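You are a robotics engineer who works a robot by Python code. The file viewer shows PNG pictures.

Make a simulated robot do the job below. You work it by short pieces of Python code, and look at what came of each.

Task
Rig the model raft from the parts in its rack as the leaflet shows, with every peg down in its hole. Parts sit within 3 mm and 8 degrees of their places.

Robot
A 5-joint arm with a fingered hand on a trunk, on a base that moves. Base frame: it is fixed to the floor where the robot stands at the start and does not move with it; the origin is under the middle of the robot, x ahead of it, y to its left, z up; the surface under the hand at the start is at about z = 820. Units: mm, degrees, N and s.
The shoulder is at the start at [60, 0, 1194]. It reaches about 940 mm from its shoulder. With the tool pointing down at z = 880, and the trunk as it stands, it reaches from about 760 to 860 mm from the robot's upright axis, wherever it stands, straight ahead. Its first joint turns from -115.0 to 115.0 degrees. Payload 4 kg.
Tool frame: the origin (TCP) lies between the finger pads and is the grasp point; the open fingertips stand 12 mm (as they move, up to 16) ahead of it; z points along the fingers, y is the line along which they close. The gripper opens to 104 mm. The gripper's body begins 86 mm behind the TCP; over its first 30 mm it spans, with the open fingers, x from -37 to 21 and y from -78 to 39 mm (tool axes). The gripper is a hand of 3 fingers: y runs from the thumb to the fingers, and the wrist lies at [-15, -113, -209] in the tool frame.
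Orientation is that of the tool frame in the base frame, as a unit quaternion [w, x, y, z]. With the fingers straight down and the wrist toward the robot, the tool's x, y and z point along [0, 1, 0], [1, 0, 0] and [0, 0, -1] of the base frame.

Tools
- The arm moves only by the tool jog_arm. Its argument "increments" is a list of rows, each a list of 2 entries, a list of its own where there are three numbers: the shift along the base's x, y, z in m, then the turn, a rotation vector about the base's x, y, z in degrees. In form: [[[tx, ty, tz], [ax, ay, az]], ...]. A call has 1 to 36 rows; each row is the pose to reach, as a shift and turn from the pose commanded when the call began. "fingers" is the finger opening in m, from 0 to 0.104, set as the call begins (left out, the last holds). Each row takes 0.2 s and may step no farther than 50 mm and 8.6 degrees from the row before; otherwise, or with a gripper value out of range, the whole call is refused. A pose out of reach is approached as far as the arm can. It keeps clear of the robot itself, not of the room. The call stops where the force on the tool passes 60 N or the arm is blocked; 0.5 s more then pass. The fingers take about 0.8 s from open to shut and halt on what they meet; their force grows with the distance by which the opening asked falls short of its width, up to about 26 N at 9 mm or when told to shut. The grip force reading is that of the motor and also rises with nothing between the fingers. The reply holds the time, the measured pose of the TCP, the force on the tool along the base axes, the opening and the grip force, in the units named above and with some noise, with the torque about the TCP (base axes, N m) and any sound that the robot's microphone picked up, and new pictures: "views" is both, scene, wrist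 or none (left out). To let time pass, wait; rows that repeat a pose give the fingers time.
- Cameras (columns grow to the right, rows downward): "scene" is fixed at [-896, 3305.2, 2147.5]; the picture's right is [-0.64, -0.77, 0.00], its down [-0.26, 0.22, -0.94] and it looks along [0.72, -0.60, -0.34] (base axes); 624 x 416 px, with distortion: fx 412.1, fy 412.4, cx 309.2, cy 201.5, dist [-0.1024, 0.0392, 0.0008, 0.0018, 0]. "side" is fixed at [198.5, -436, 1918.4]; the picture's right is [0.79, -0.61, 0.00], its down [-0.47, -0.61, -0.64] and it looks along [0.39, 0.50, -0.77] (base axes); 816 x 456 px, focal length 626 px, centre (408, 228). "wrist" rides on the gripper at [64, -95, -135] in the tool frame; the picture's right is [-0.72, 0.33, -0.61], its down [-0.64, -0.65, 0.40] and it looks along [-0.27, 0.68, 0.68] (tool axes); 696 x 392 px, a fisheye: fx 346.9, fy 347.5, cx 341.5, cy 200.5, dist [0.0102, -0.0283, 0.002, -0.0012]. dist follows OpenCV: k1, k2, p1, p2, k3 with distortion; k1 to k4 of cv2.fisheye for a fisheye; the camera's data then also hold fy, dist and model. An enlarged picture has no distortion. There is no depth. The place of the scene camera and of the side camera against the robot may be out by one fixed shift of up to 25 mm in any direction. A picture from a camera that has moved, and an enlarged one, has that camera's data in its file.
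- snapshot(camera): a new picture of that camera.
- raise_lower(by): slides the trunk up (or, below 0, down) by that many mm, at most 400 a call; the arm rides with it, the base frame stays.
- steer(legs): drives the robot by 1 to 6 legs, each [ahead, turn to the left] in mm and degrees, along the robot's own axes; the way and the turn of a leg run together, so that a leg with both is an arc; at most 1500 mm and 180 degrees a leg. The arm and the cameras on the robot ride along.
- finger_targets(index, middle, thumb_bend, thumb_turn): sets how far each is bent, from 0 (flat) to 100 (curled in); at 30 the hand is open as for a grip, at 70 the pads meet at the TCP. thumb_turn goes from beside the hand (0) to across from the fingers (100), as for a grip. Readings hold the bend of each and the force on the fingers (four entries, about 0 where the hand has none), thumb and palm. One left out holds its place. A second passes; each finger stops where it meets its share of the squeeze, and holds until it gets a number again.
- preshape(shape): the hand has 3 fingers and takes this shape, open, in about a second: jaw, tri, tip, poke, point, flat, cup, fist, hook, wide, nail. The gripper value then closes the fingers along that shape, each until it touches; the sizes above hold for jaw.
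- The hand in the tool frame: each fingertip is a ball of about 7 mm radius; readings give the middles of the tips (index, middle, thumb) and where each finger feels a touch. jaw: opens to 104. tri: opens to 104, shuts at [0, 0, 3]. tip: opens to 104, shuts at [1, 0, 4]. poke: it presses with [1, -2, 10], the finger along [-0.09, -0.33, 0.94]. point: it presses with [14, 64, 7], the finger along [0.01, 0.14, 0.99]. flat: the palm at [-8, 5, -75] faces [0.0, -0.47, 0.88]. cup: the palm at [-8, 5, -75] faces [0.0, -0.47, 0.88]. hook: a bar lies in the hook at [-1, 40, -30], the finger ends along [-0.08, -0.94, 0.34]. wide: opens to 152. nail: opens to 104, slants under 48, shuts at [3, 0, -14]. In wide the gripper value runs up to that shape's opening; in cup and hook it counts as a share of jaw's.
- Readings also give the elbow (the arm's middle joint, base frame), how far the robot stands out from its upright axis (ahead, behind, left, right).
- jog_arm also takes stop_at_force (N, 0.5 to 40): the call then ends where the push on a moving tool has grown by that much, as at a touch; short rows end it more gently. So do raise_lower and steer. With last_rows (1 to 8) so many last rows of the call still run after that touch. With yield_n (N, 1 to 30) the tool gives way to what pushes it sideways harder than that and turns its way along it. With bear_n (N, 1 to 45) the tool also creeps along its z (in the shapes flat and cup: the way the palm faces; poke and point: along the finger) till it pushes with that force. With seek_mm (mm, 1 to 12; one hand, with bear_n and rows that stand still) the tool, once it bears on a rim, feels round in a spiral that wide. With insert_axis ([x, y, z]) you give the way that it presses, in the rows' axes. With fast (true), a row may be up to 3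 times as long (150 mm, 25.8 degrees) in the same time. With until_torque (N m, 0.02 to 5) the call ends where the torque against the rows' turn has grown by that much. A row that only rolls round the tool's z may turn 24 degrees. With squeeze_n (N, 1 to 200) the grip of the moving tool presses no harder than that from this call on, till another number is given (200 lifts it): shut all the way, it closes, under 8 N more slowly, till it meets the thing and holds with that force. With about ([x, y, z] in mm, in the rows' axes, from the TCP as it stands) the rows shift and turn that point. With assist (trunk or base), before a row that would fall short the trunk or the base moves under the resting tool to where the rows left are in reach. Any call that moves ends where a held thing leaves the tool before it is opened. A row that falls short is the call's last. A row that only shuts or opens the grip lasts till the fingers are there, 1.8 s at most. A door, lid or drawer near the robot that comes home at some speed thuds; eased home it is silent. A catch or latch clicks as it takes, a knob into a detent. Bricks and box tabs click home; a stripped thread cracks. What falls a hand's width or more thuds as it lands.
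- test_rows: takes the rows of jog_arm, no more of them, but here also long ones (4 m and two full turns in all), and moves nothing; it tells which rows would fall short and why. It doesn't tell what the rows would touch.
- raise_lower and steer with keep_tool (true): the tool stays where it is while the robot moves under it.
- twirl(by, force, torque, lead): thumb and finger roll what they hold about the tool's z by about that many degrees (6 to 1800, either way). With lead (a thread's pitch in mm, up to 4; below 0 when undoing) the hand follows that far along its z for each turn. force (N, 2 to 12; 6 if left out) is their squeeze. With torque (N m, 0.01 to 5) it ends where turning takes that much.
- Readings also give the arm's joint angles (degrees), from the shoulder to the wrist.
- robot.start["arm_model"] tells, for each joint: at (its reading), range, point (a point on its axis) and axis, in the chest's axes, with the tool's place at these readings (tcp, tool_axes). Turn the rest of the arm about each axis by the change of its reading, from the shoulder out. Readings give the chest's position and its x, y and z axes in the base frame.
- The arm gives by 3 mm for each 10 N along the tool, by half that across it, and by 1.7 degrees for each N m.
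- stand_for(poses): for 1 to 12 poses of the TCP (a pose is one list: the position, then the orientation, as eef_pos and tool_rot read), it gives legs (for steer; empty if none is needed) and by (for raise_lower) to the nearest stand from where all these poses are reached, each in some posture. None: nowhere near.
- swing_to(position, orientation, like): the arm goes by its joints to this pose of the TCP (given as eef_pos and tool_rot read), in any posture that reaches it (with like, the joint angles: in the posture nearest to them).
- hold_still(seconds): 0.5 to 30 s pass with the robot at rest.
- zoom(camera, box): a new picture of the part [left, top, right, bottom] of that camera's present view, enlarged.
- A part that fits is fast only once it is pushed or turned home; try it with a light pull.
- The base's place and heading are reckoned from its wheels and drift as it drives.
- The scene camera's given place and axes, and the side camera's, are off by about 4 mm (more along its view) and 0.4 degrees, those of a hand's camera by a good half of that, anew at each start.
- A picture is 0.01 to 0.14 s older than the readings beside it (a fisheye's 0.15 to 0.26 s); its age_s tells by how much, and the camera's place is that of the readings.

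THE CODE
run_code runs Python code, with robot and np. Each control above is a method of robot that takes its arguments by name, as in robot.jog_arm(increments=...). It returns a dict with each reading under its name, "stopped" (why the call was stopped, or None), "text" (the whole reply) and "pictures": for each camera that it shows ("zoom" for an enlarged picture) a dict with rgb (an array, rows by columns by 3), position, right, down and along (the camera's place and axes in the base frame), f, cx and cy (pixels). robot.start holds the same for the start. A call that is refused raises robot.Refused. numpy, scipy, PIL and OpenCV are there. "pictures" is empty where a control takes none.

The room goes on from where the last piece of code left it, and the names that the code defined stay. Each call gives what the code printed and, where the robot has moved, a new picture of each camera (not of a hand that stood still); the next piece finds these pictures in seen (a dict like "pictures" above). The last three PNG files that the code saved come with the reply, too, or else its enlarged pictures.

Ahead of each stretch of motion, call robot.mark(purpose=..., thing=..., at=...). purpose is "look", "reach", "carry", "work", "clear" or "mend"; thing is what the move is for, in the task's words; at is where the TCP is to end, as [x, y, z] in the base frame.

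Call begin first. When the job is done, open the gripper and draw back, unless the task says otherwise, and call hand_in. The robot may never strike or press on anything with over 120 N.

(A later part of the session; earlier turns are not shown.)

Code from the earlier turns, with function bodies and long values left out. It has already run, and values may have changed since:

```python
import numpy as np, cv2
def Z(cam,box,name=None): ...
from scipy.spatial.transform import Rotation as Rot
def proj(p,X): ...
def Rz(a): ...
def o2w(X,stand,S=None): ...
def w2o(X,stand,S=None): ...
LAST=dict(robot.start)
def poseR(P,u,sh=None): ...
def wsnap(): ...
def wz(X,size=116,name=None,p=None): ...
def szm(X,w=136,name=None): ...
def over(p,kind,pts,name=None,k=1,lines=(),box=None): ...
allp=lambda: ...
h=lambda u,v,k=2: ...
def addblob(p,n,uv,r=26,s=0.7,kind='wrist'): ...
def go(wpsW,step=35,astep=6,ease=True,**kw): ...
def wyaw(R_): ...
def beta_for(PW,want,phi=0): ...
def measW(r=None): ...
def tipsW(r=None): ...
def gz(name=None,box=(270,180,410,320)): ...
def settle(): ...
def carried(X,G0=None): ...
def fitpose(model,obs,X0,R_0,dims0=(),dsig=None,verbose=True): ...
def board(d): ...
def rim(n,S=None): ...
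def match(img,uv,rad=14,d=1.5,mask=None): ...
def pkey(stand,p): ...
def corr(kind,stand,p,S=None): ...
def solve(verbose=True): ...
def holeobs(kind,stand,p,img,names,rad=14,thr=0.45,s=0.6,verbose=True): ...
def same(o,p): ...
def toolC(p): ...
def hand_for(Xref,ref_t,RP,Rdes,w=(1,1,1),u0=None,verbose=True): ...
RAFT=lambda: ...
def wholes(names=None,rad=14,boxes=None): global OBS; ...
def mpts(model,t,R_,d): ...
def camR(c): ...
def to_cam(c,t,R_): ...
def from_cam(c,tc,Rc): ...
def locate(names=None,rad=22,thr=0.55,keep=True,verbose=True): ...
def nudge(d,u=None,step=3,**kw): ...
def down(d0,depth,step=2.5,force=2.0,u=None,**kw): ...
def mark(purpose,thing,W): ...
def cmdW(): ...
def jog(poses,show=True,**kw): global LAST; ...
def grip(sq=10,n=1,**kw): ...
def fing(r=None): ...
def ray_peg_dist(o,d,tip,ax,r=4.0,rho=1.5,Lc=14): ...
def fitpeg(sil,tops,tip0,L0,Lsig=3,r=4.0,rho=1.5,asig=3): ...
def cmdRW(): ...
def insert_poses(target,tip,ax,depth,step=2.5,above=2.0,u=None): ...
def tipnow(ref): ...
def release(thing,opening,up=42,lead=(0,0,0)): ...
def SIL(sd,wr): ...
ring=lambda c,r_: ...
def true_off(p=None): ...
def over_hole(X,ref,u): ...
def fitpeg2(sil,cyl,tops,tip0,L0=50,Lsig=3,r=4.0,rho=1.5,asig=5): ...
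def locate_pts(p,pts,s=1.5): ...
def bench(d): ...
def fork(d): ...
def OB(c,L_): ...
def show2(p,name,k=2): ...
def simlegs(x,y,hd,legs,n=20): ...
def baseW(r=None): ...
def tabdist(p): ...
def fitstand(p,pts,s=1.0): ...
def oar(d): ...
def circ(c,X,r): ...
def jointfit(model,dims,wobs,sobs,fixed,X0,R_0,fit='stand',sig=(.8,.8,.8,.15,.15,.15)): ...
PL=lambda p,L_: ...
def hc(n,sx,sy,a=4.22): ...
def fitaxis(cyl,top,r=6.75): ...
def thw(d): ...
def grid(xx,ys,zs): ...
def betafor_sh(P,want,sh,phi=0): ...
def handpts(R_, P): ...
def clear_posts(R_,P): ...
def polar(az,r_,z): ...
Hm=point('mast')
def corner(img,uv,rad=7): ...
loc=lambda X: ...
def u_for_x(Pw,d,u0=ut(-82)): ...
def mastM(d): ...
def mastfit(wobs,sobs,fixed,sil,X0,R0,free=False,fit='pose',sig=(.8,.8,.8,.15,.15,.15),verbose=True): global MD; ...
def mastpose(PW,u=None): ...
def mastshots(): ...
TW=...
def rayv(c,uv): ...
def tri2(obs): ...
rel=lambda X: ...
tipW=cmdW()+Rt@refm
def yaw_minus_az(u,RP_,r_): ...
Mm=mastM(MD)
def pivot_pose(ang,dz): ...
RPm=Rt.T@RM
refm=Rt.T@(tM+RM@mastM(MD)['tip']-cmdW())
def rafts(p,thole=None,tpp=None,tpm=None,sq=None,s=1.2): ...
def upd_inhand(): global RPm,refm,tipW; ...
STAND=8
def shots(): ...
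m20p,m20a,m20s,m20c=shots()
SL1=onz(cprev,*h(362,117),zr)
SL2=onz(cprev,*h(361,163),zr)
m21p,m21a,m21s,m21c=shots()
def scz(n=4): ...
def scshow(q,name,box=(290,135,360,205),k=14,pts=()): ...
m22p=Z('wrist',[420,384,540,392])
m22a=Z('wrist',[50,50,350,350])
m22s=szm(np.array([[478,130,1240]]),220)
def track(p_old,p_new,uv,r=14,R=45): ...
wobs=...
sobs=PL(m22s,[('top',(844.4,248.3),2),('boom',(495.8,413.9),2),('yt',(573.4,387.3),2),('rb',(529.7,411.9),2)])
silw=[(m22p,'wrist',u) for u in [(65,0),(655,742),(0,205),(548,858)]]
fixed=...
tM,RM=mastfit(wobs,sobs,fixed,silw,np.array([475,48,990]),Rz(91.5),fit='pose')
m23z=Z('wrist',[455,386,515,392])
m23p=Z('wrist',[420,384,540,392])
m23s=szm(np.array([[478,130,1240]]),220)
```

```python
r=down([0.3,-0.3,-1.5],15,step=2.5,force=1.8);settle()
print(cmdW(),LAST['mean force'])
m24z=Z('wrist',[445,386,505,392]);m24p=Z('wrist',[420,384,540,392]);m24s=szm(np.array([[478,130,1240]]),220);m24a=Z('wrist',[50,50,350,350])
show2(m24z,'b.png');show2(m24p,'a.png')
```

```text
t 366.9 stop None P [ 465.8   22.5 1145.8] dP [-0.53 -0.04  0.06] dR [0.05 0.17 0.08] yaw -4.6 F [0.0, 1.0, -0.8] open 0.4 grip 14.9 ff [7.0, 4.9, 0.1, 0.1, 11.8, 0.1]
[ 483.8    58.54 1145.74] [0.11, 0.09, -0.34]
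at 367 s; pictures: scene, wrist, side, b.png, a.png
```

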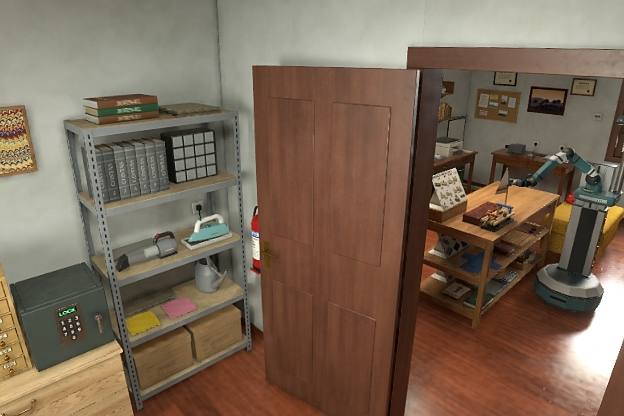

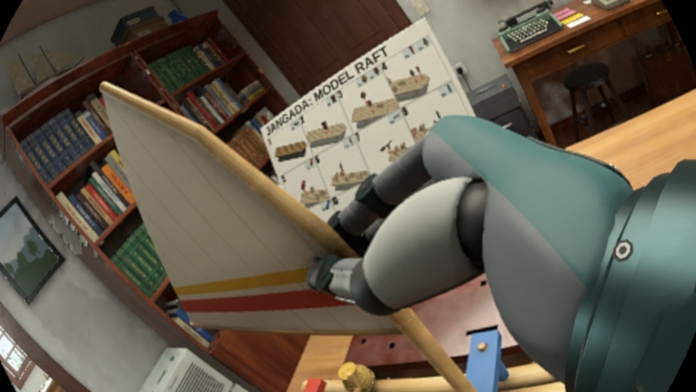

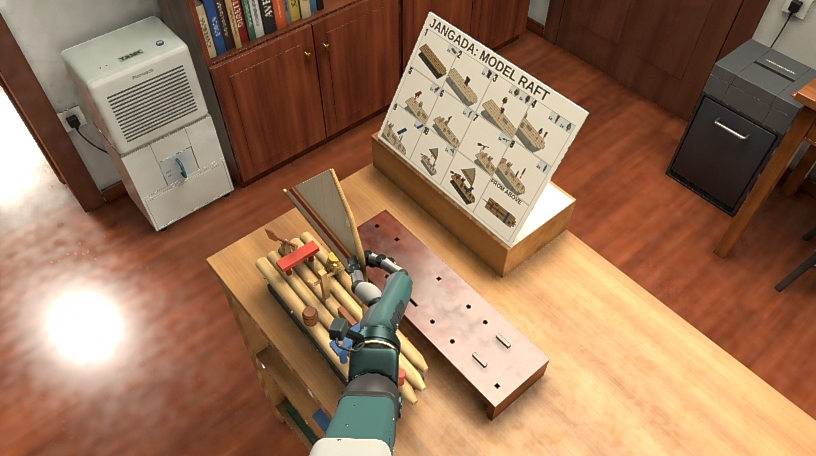

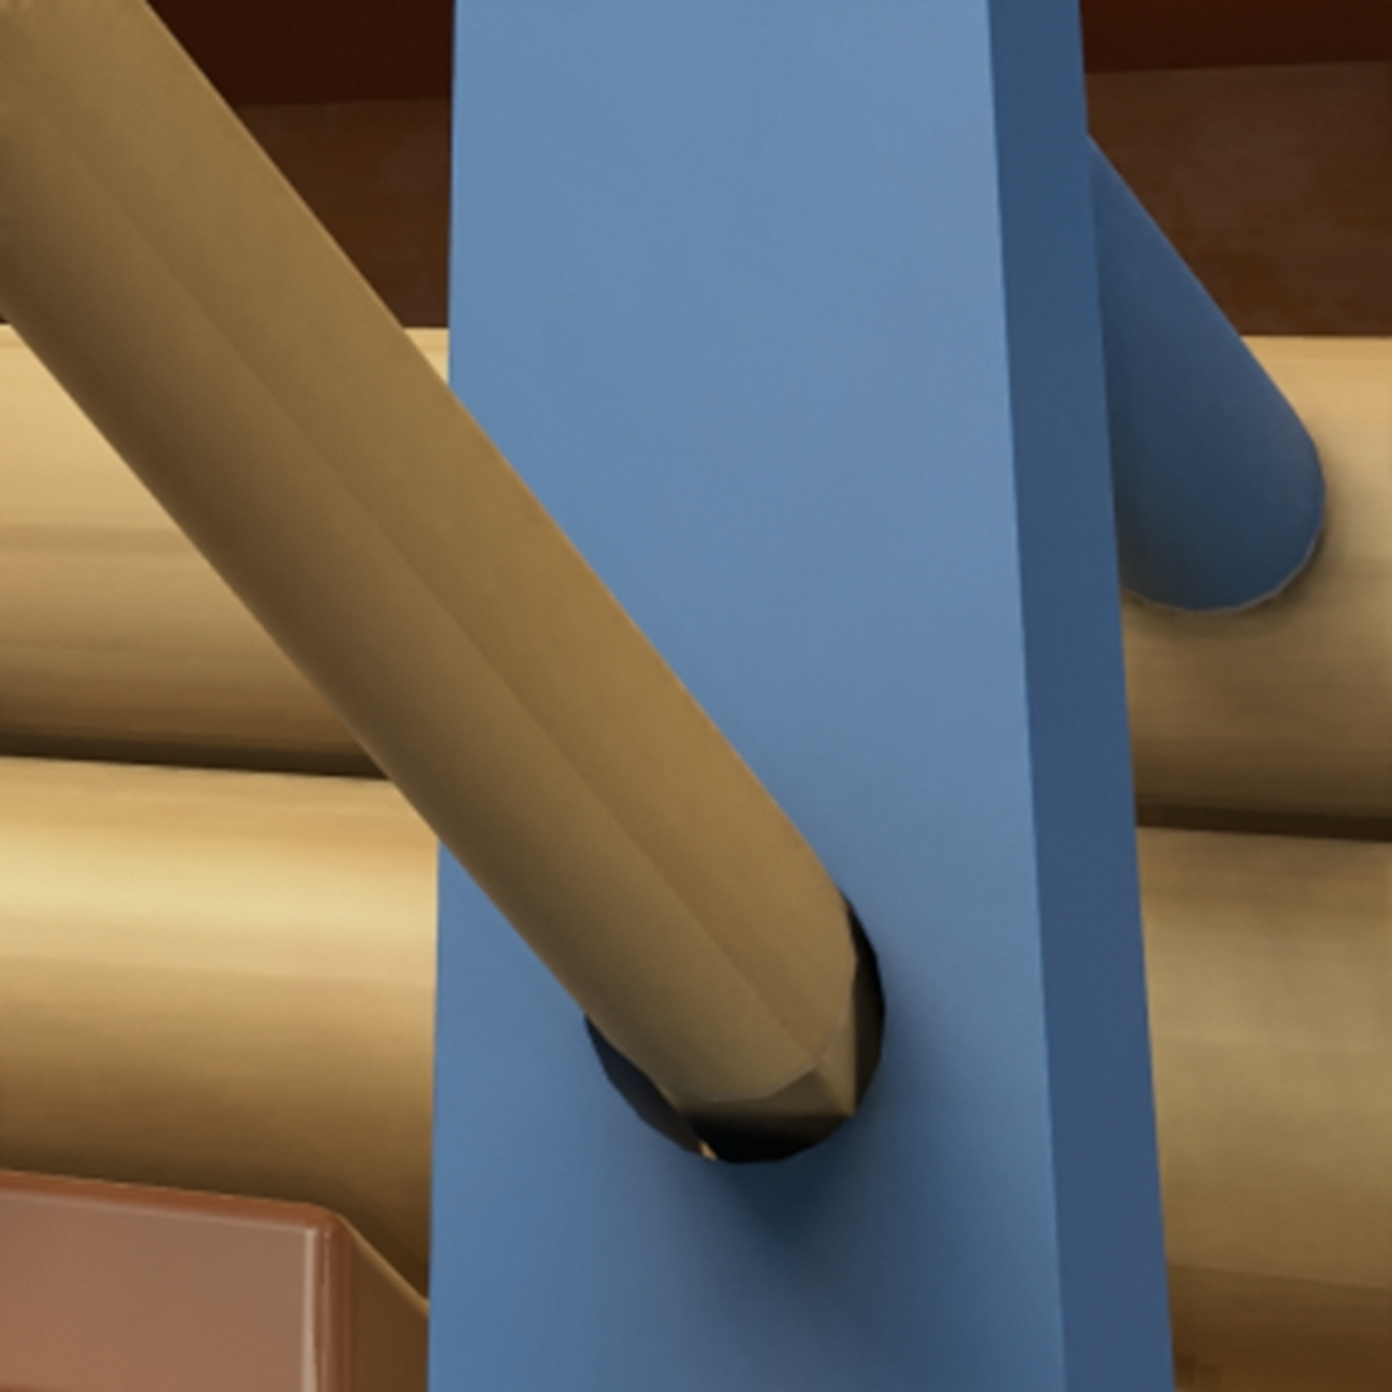

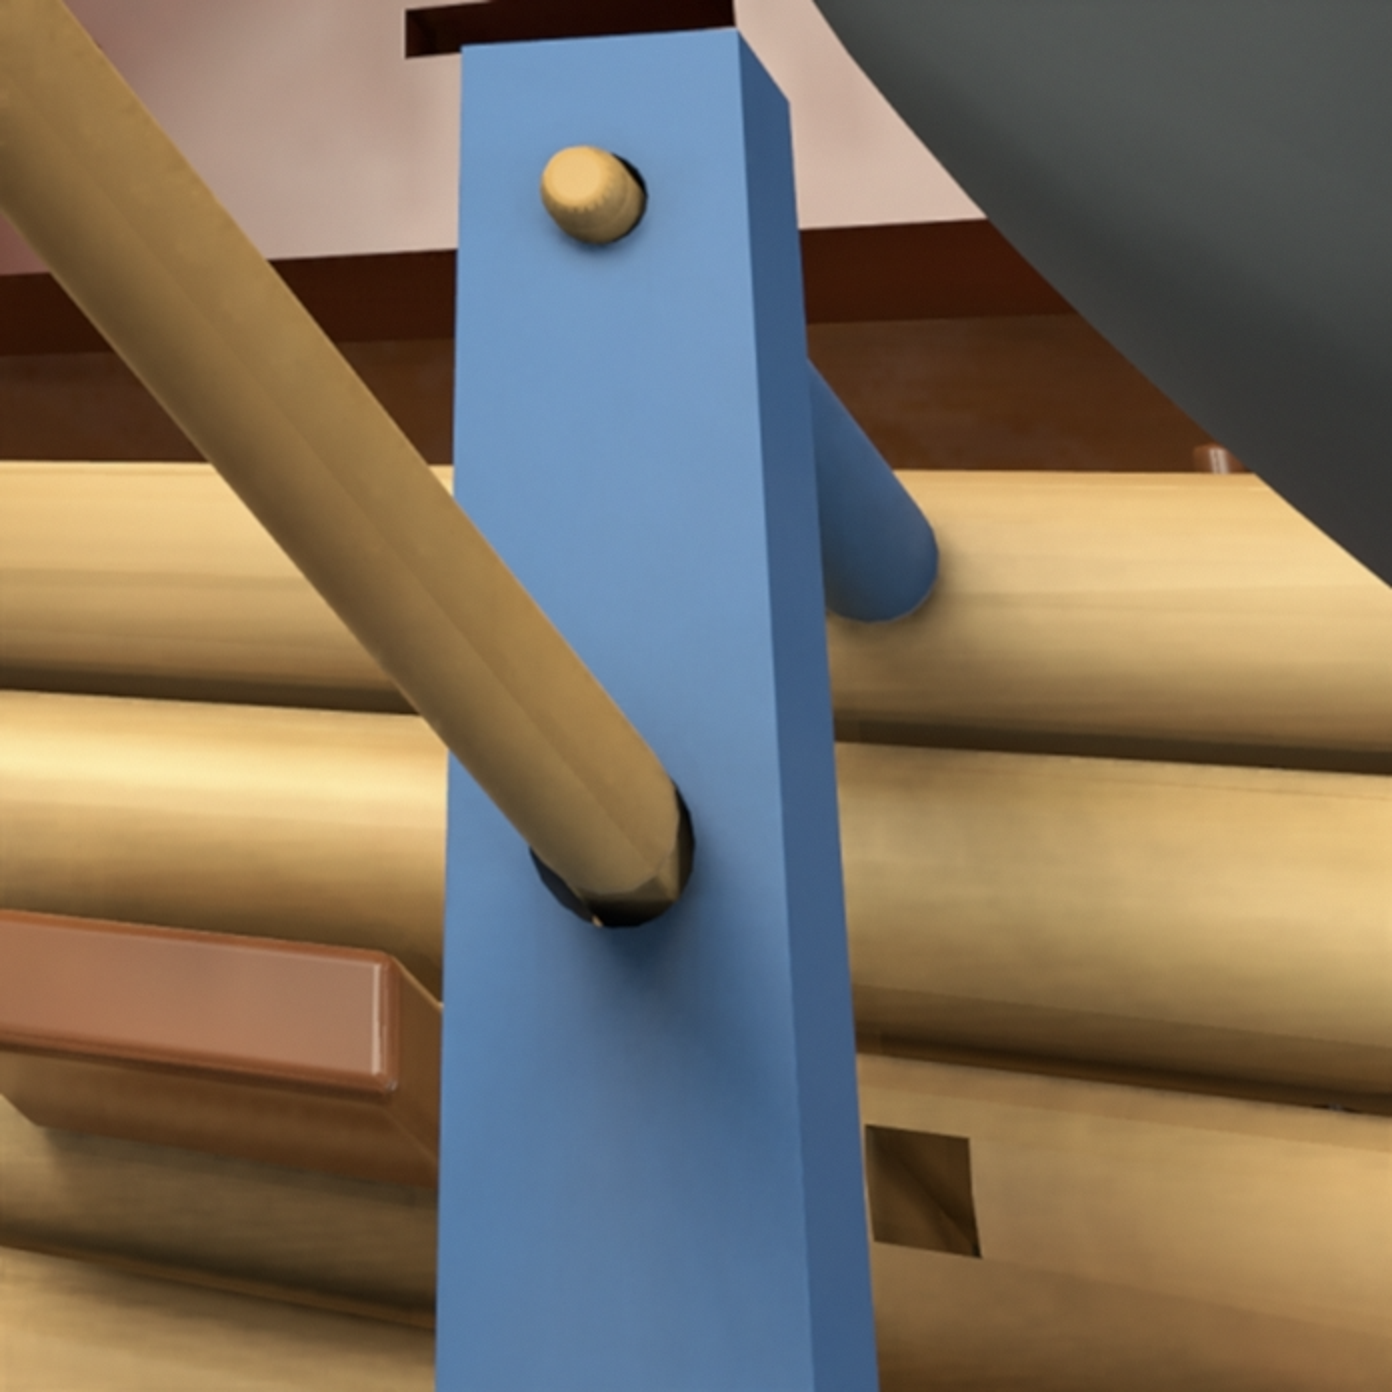

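```python
tw=[(n,track(m22a,m24a,uv,r=8)) for n,uv in [('top',(430,258.6)),('boom',(844.8,1125.5)),('yt',(786,998)),('rb',(828,1084))]];print(tw)
ts=[(n,track(m22s,m24s,uv,r=9)) for n,uv in [('top',(844.4,248.3)),('boom',(495.8,413.9)),('yt',(573.4,387.3)),('rb',(529.7,411.9))]];print(ts)
wobs=PL(m24a,[(n,t[0],s) for (n,t),s in zip(tw,[2,3,1.5,1.5])])+PL(m24z,[('ump',(820,1070),4)])
sobs=PL(m24s,[(n,t[0],2) for n,t in ts])
silw=[(m24z,'wrist',u) for u in [(150,0),(830,865),(0,322),(605,1040)]]+[(m24p,'wrist',u) for u in [(62,0),(0,207)]]
fixed=rafts(m24p,None,(462,46),(737,28),[(866,1125),(969,1138),(981,1257),(875,1241)])+PL(m24p,[(SL1,(405,9),1.5),(SL2,(405,57),1.5)])+PL(m24z,[(TW['thole'],(735,997),2.5)])
tM,RM=mastfit(wobs,sobs,fixed,silw,np.array([478,44,975]),Rz(91.5),fit='pose')
upd_inhand();print(true_off(m24p))
axis_at=lambda z:tM+RM[:,2]*(z-tM[2])/RM[2,2]
print('at thwart',axis_at(970.3)-TW['thole'],'at deck',axis_at(908)-Hm)
```

```text
[('top', ((np.float64(431.0), np.float64(256.7)), 0.99)), ('boom', ((np.float64(792.2), np.float64(1079.3)), 0.63)), ('yt', ((np.float64(778.4), np.float64(983.6)), 0.96)), ('rb', ((np.float64(827.7), np.float64(1083.6)), 0.92))]
[('top', ((np.float64(877.7), np.float64(308.5)), 0.97)), ('boom', ((np.float64(528.7), np.float64(458.3)), 0.96)), ('yt', ((np.float64(606.7), np.float64(434.9)), 0.91)), ('rb', ((np.float64(563.2), np.float64(458.0)), 0.95))]
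t [477.24  43.11 975.21] rot [ 1.16 -1.23 90.95] sd [0.36 0.38 0.6  0.16 0.14 0.14] cam [-1.06 -0.46 -0.87 -0.16  0.03 -0.06] stand [13.18 40.38  3.08] rms 1.87 max 8.1
[-1.3 -0.6 -1.1 -1.1  0.2 -0.4 -1.4 -2.8  8.1  7.4  1.5  3.3 -0.8 -1.3 -0.6 -0.2  0.8  0.3  0.1  0.1  1.1 -1.  -0.  -0.9  0.6 -0.4  1.3  1.  -0.6 -0.3 -0.1
 -0.   0.   0.3 -0.4  0.1 -0.  -0.3 -0.1 -0.2 -0.7 -0.6  1.3  1.8  2.   0.8  0.3  0.1]
u [ 0.98  0.07 -0.19] ref [-187.63  -15.15   16.61] tip [476.87  43.48 957.5 ]
(array([-0.53, -2.32,  0.22]), array([-0.54,  0.13, -0.14]))
at thwart [-0.62 -1.43  0.  ] at deck [-1.42 -0.03 -0.23]
at 367 s; pictures: none, as the robot has not moved
```

```python
wobs=PL(m24a,[('top',(431,256.7),2),('boom',(844.5,1125),3),('yt',(786,997.5),2),('rb',(827.7,1083.6),1.5)])+PL(m24z,[('ump',(820,1070),4)])
tM,RM=mastfit(wobs,sobs,fixed,silw,np.array([478,44,975]),Rz(91.5),fit='pose')
upd_inhand();print(true_off(m24p))
print('at thwart',axis_at(970.3)-TW['thole'],'at deck',axis_at(908)-Hm)
```

```text
t [477.38  43.09 974.63] rot [ 1.23 -1.06 91.05] sd [0.36 0.38 0.6  0.16 0.14 0.14] cam [-0.96 -0.54 -0.74 -0.13  0.07 -0.1 ] stand [13.18 40.38  3.08] rms 0.67 max 2.0
[-1.2 -0.7 -0.9 -0.8  0.5 -0.7 -0.2 -0.3 -0.3  0.5 -0.2  0.1 -0.1  0.1  0.2  0.2  0.7  0.1 -0.   0.8  1.  -0.5 -0.1 -0.2  0.4 -0.2  1.1  1.1 -0.4 -0.4  0.1
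 -0.1  0.2  0.2 -0.2  0.  -0.1 -0.3 -0.1 -0.2 -0.6 -0.4  1.5  1.2  2.   1.4  0.8 -0.2]
u [ 0.98  0.07 -0.19] ref [-188.21  -15.05   16.65] tip [476.99  43.42 956.93]
(array([-0.44, -2.41,  0.34]), array([-0.54,  0.13, -0.14]))
at thwart [-0.47 -1.47  0.  ] at deck [-1.35 -0.26 -0.23]
at 367 s; pictures: none, as the robot has not moved
```

```python
ax=np.r_[(TW['thole']-Hm)[:2]*0.7/62,1];ax/=np.linalg.norm(ax)
u_new=RPm[:,2].copy()
def pose_tip(X,axw=ax):
    # hand pose with the peg's tip at X and the mast's axis along axw
    Rd=Rot.align_vectors([axw],[[0,0,1]])[0].as_matrix()@Rz(91.5)
    P,u=hand_for(np.array(X,float),refm,RPm,Rd,w=(1,1,0.001),verbose=False);return w2o(P,STAND),poseR(w2o(P,STAND),u)
def line(z): return np.r_[Hm[:2]+[0.1,0]+ax[:2]/ax[2]*(z-908),z]
mid=RM[:,2]+ax;mid/=np.linalg.norm(mid)
ps=[pose_tip((tipW+line(957))/2,mid),pose_tip(line(956.8)),pose_tip(line(956.3))]+[pose_tip(line(z)) for z in [954.5,952.5,950.5,948,945]]
print([np.round(o2w(p,STAND)-cmdW(),1) for p,_ in ps])
r=jog(ps,stop_at_force=2.0);settle()
print(cmdW(),LAST['mean force'])
m25z=Z('wrist',[445,386,505,392]);m25p=Z('wrist',[420,384,540,392])
show2(m25z,'b.png');show2(m25p,'a.png')
```

```text
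[array([-1.3,  2.4, -0.1]), array([-2.6,  4.8, -0.4]), array([-2.6,  4.8, -0.9]), array([-2.6,  4.8, -2.7]), array([-2.7,  4.8, -4.7]), array([-2.7,  4.8, -6.7]), array([-2.7,  4.8, -9.2]), array([ -2.7,   4.8, -12.2])]
t 369.5 stop None P [ 463.9   27.  1134.1] dP [ 0.   -0.49  0.52] dR [ 0.17  0.27 -0.1 ] yaw -4.2 F [0.9, -0.1, -0.9] open 0.4 grip 14.9 ff [7.0, 4.8, 0.1, 0.1, 11.8, 0.0]
[ 481.1    63.35 1133.58] [0.27, 0.1, -0.72]
at 370 s; pictures: scene, wrist, side, b.png, a.png
```

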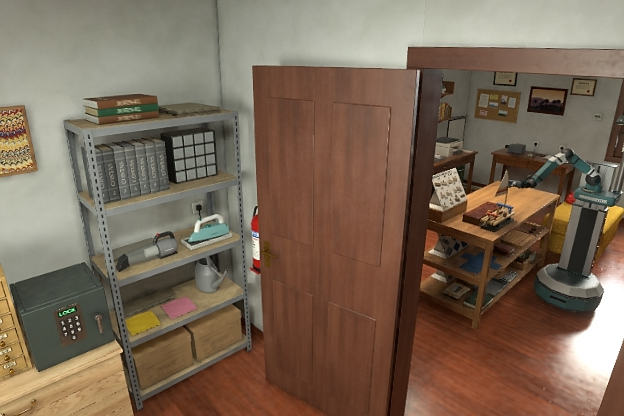

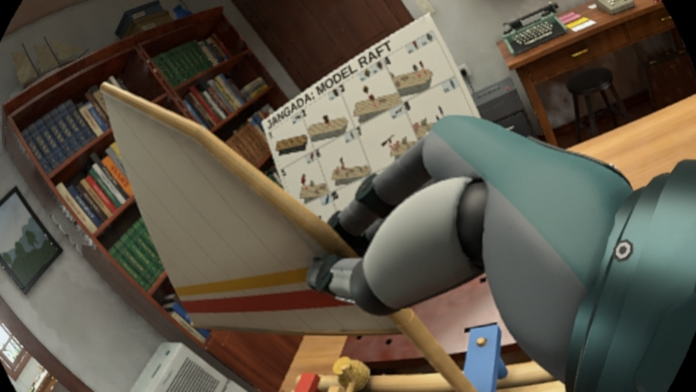

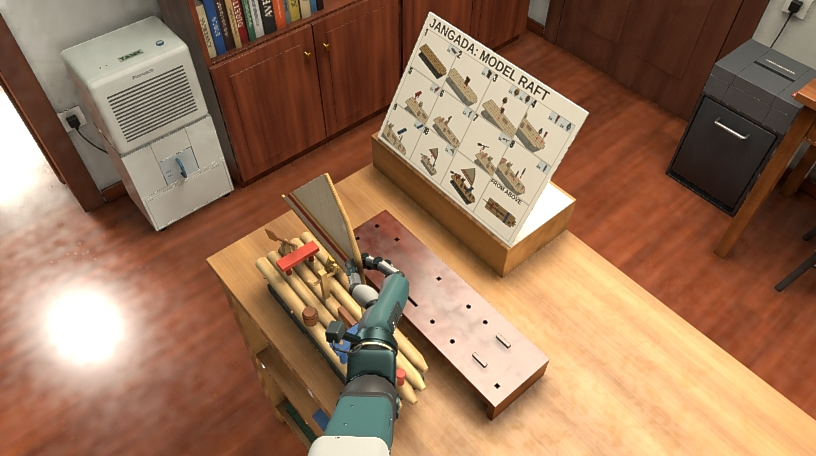

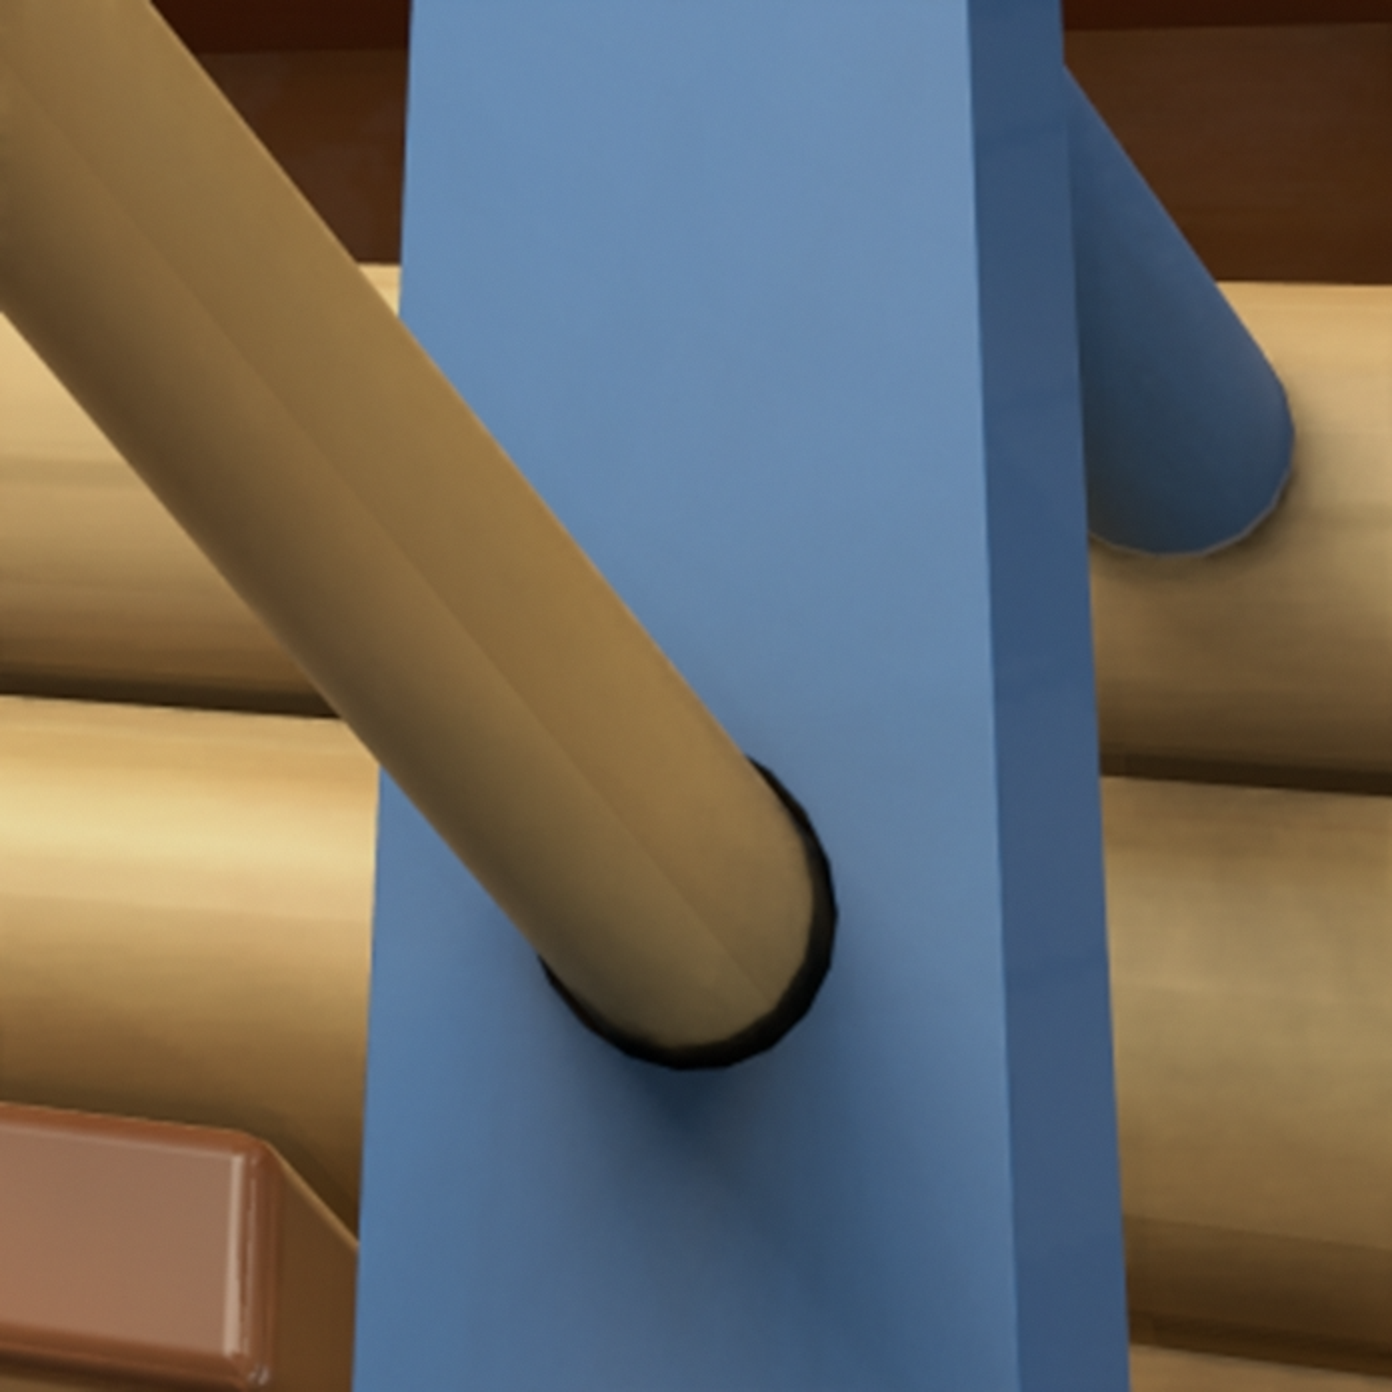

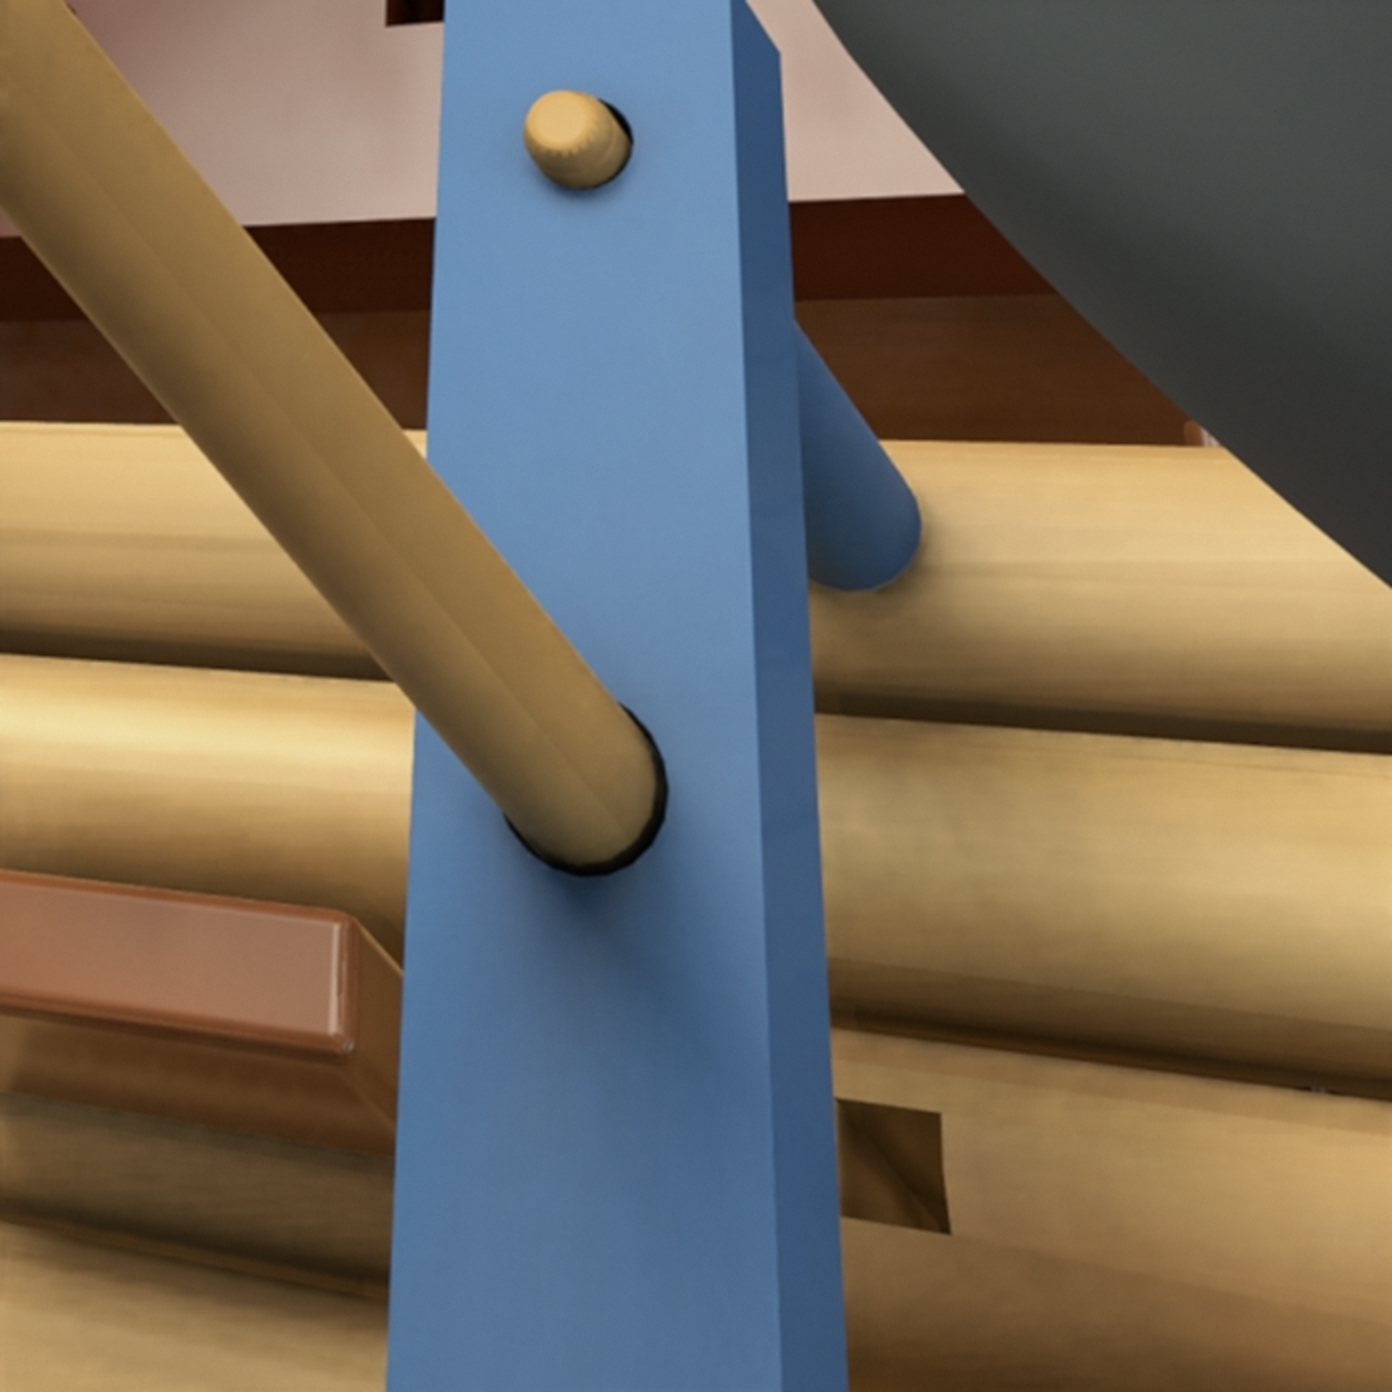

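```python
ps=[pose_tip(line(z)) for z in [941,936,931,926,921,916.5,913,911.2]]
r=jog(ps,stop_at_force=2.0);settle()
print(cmdW(),LAST['mean force'])
m26z=Z('wrist',[445,386,505,392]);m26p=Z('wrist',[420,384,540,392]);m26s=szm(np.array([[478,130,1200]]),220);m26a=Z('wrist',[50,50,350,350])
m26q=Z('wrist',[410,320,530,392])
show2(m26z,'b.png');show2(m26p,'a.png');show2(m26s,'c.png')
```

```text
t 372.0 stop None P [ 463.2   26.8 1101.2] dP [-0.51 -0.67  1.42] dR [ 0.23  0.2  -0.15] yaw -4.3 F [0.0, -0.2, 0.0] open 0.2 grip 15.1 ff [7.4, 5.4, 0.0, 0.0, 12.8, 0.0]
[ 480.92   63.31 1099.78] [0.22, -0.2, -0.58]
at 372 s; pictures: scene, wrist, side, b.png, a.png, c.png
```

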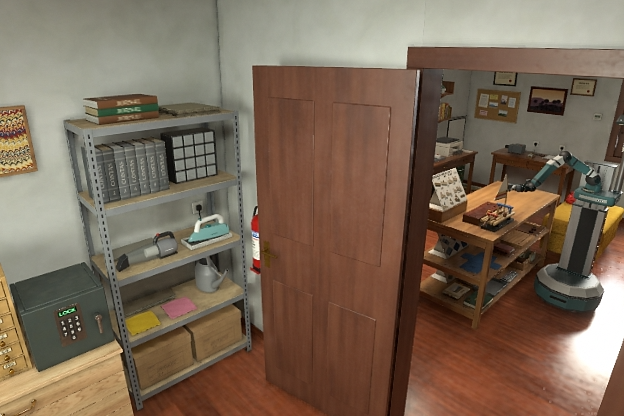

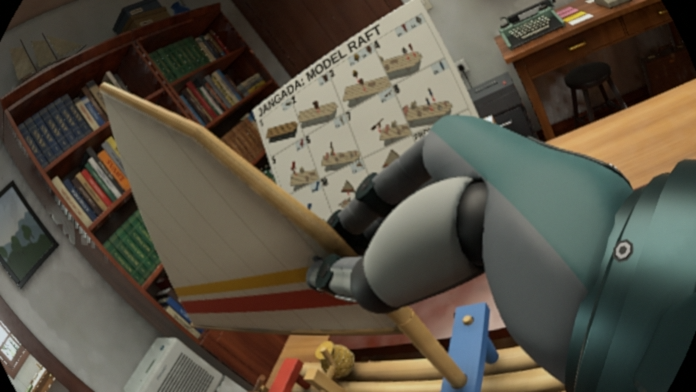

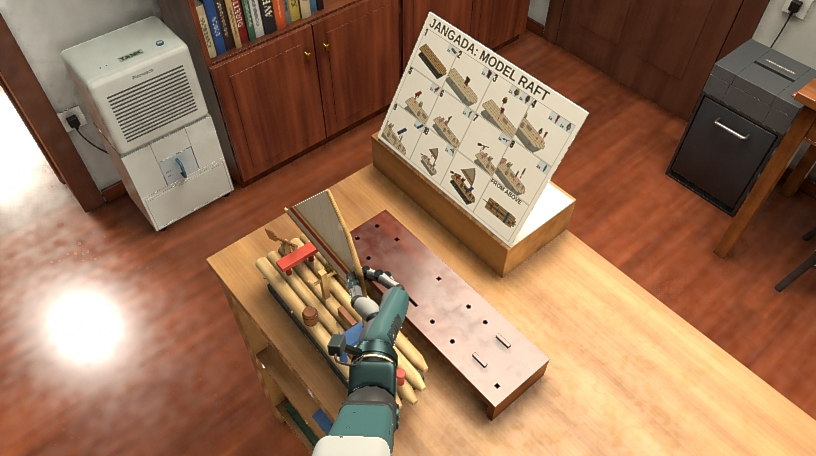

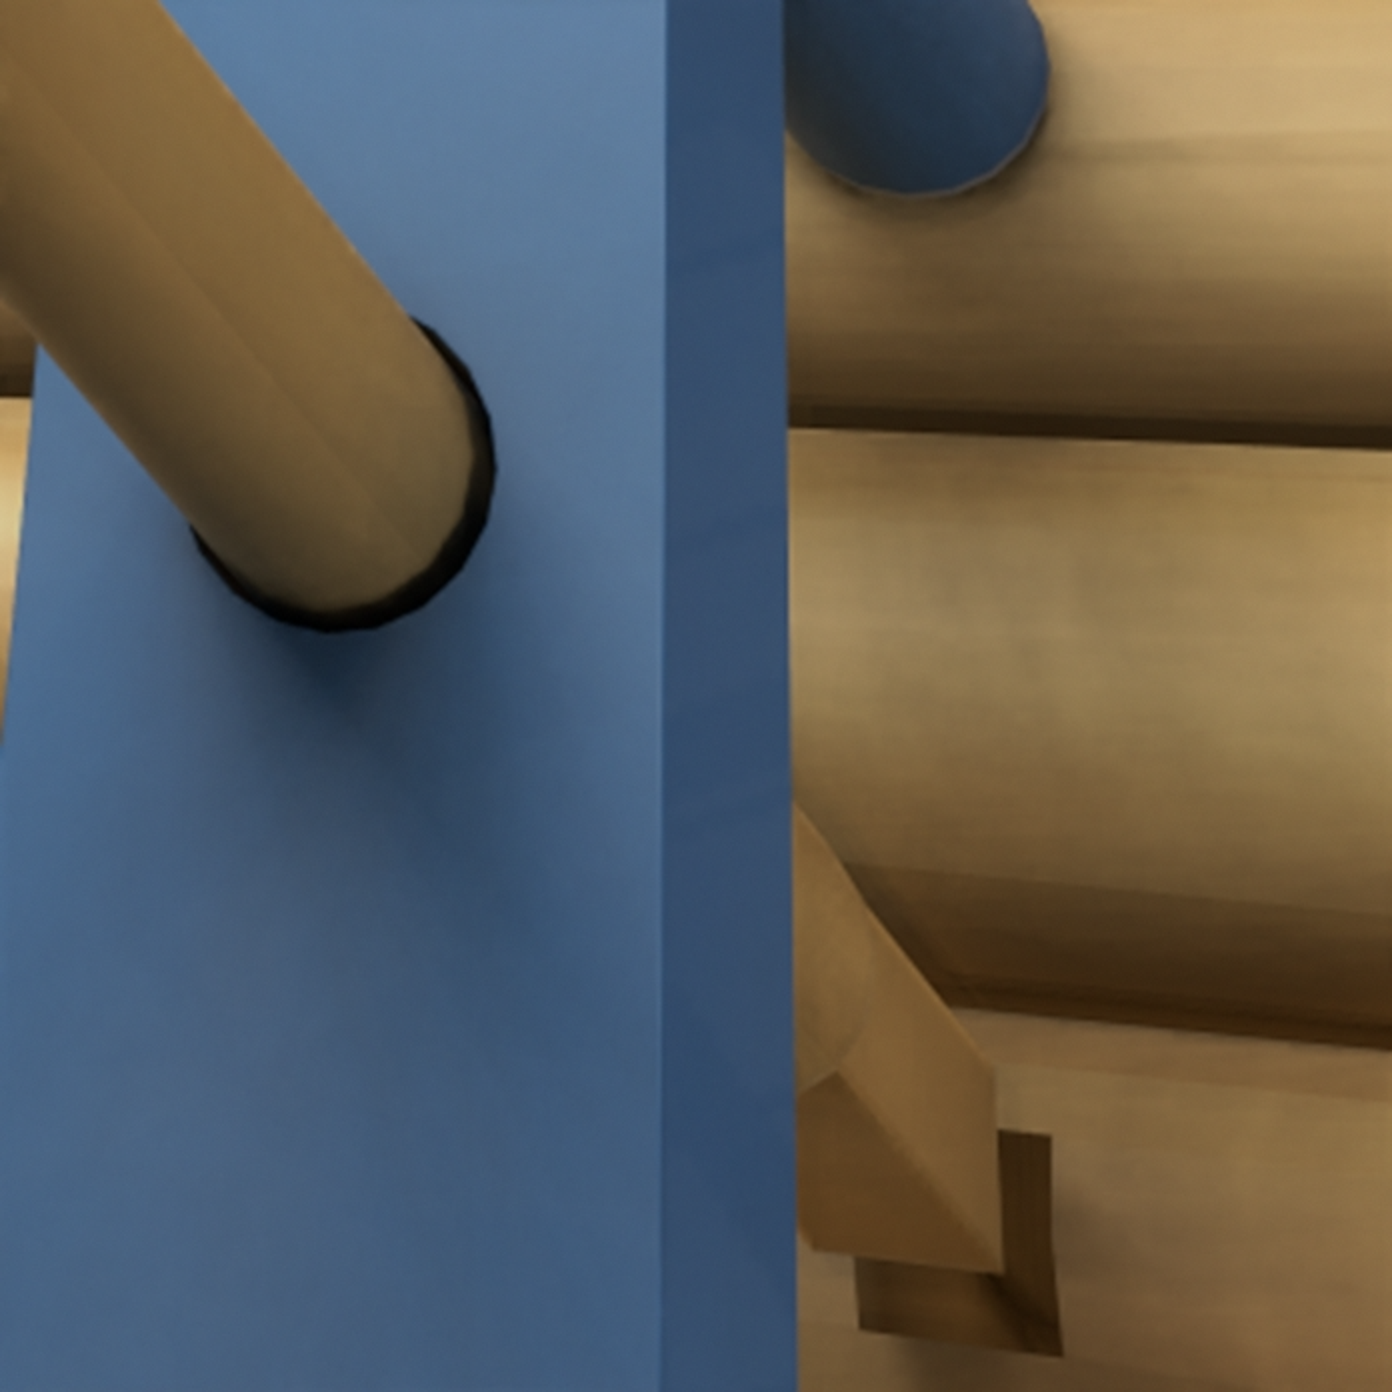

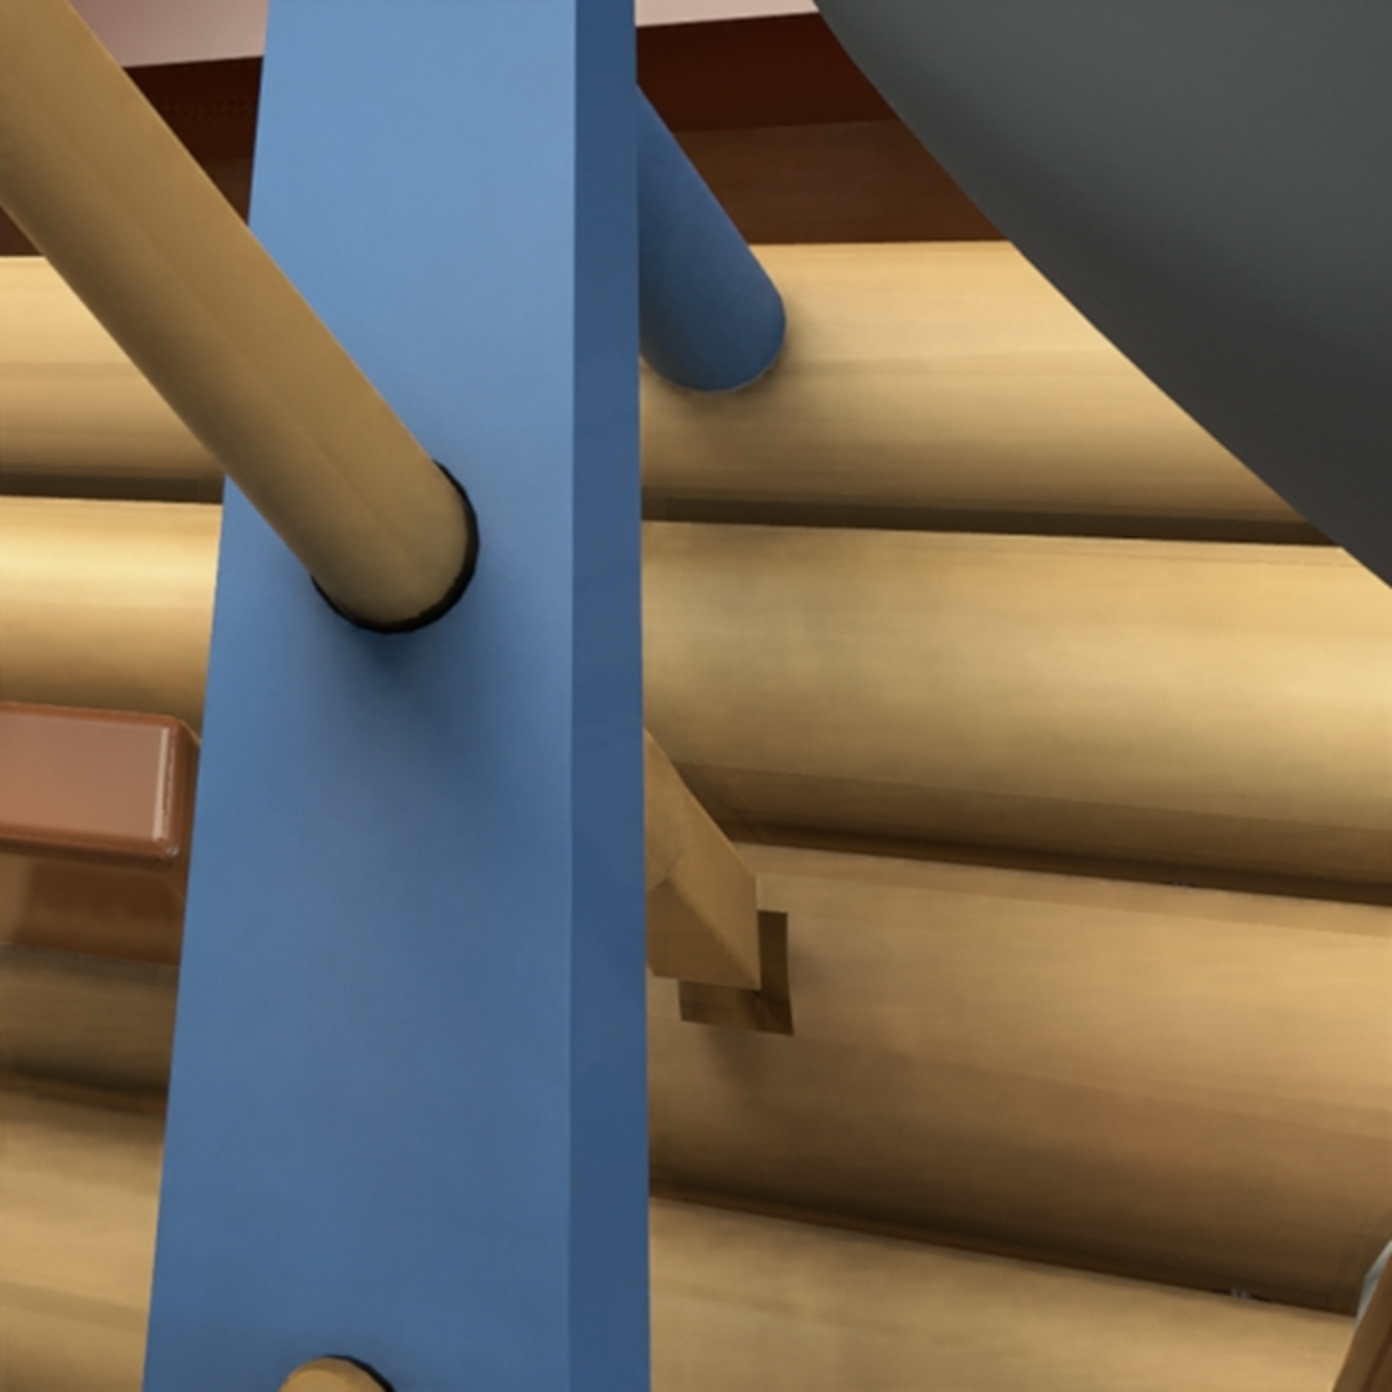

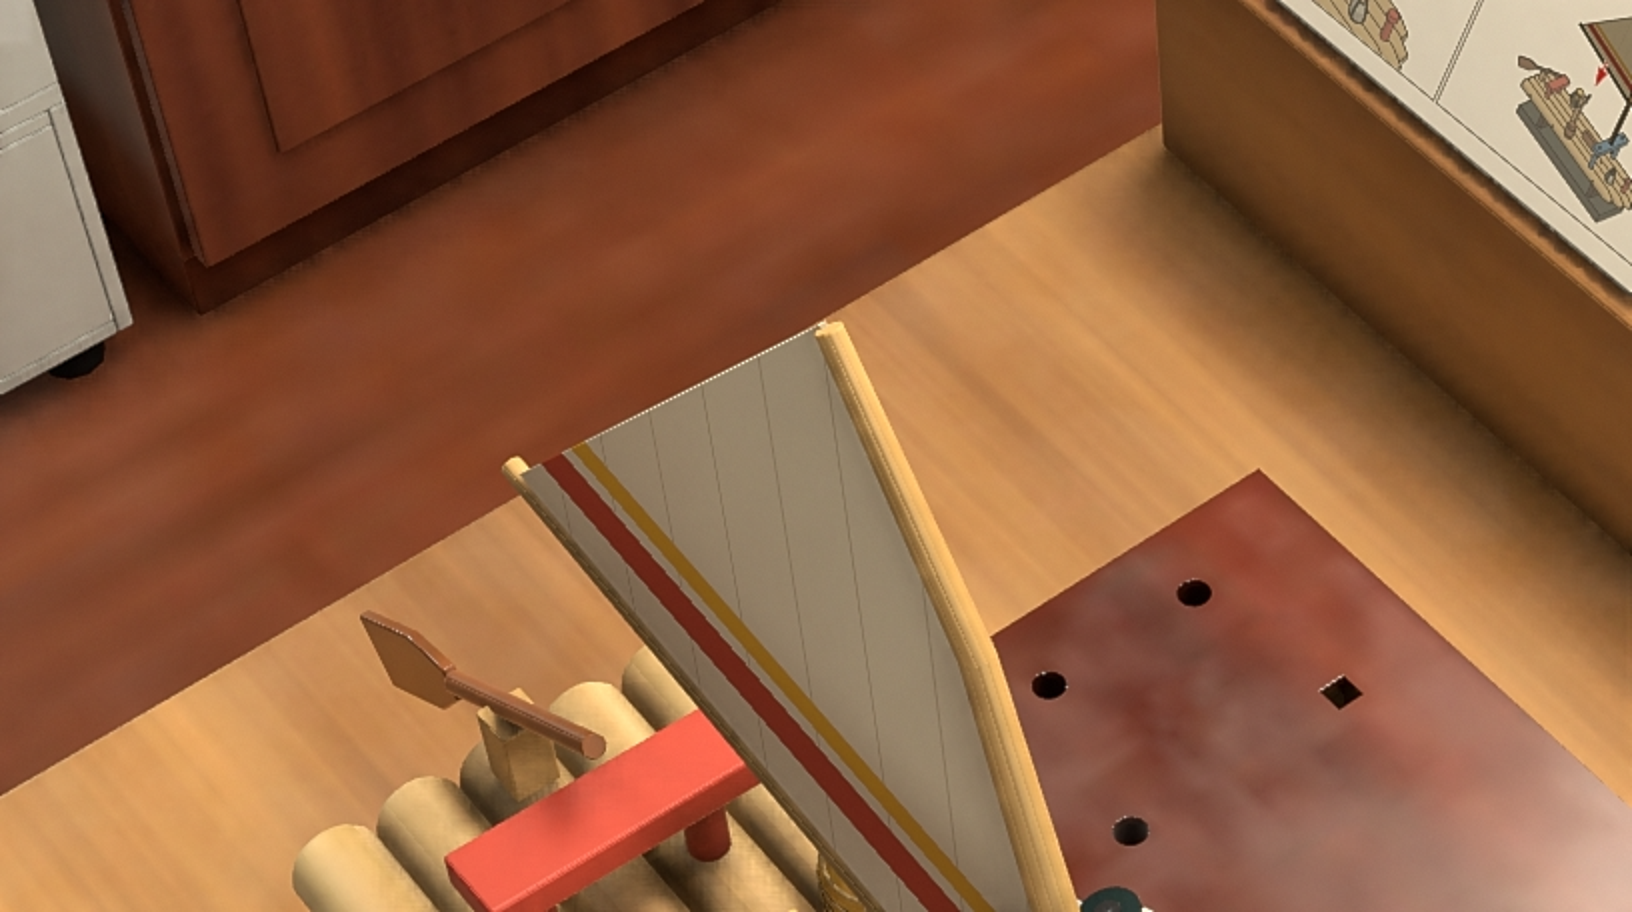

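```python
show2(m26q,'a.png');show2(m26a,'b.png')
```

```text
at 372 s; pictures: a.png, b.png
```

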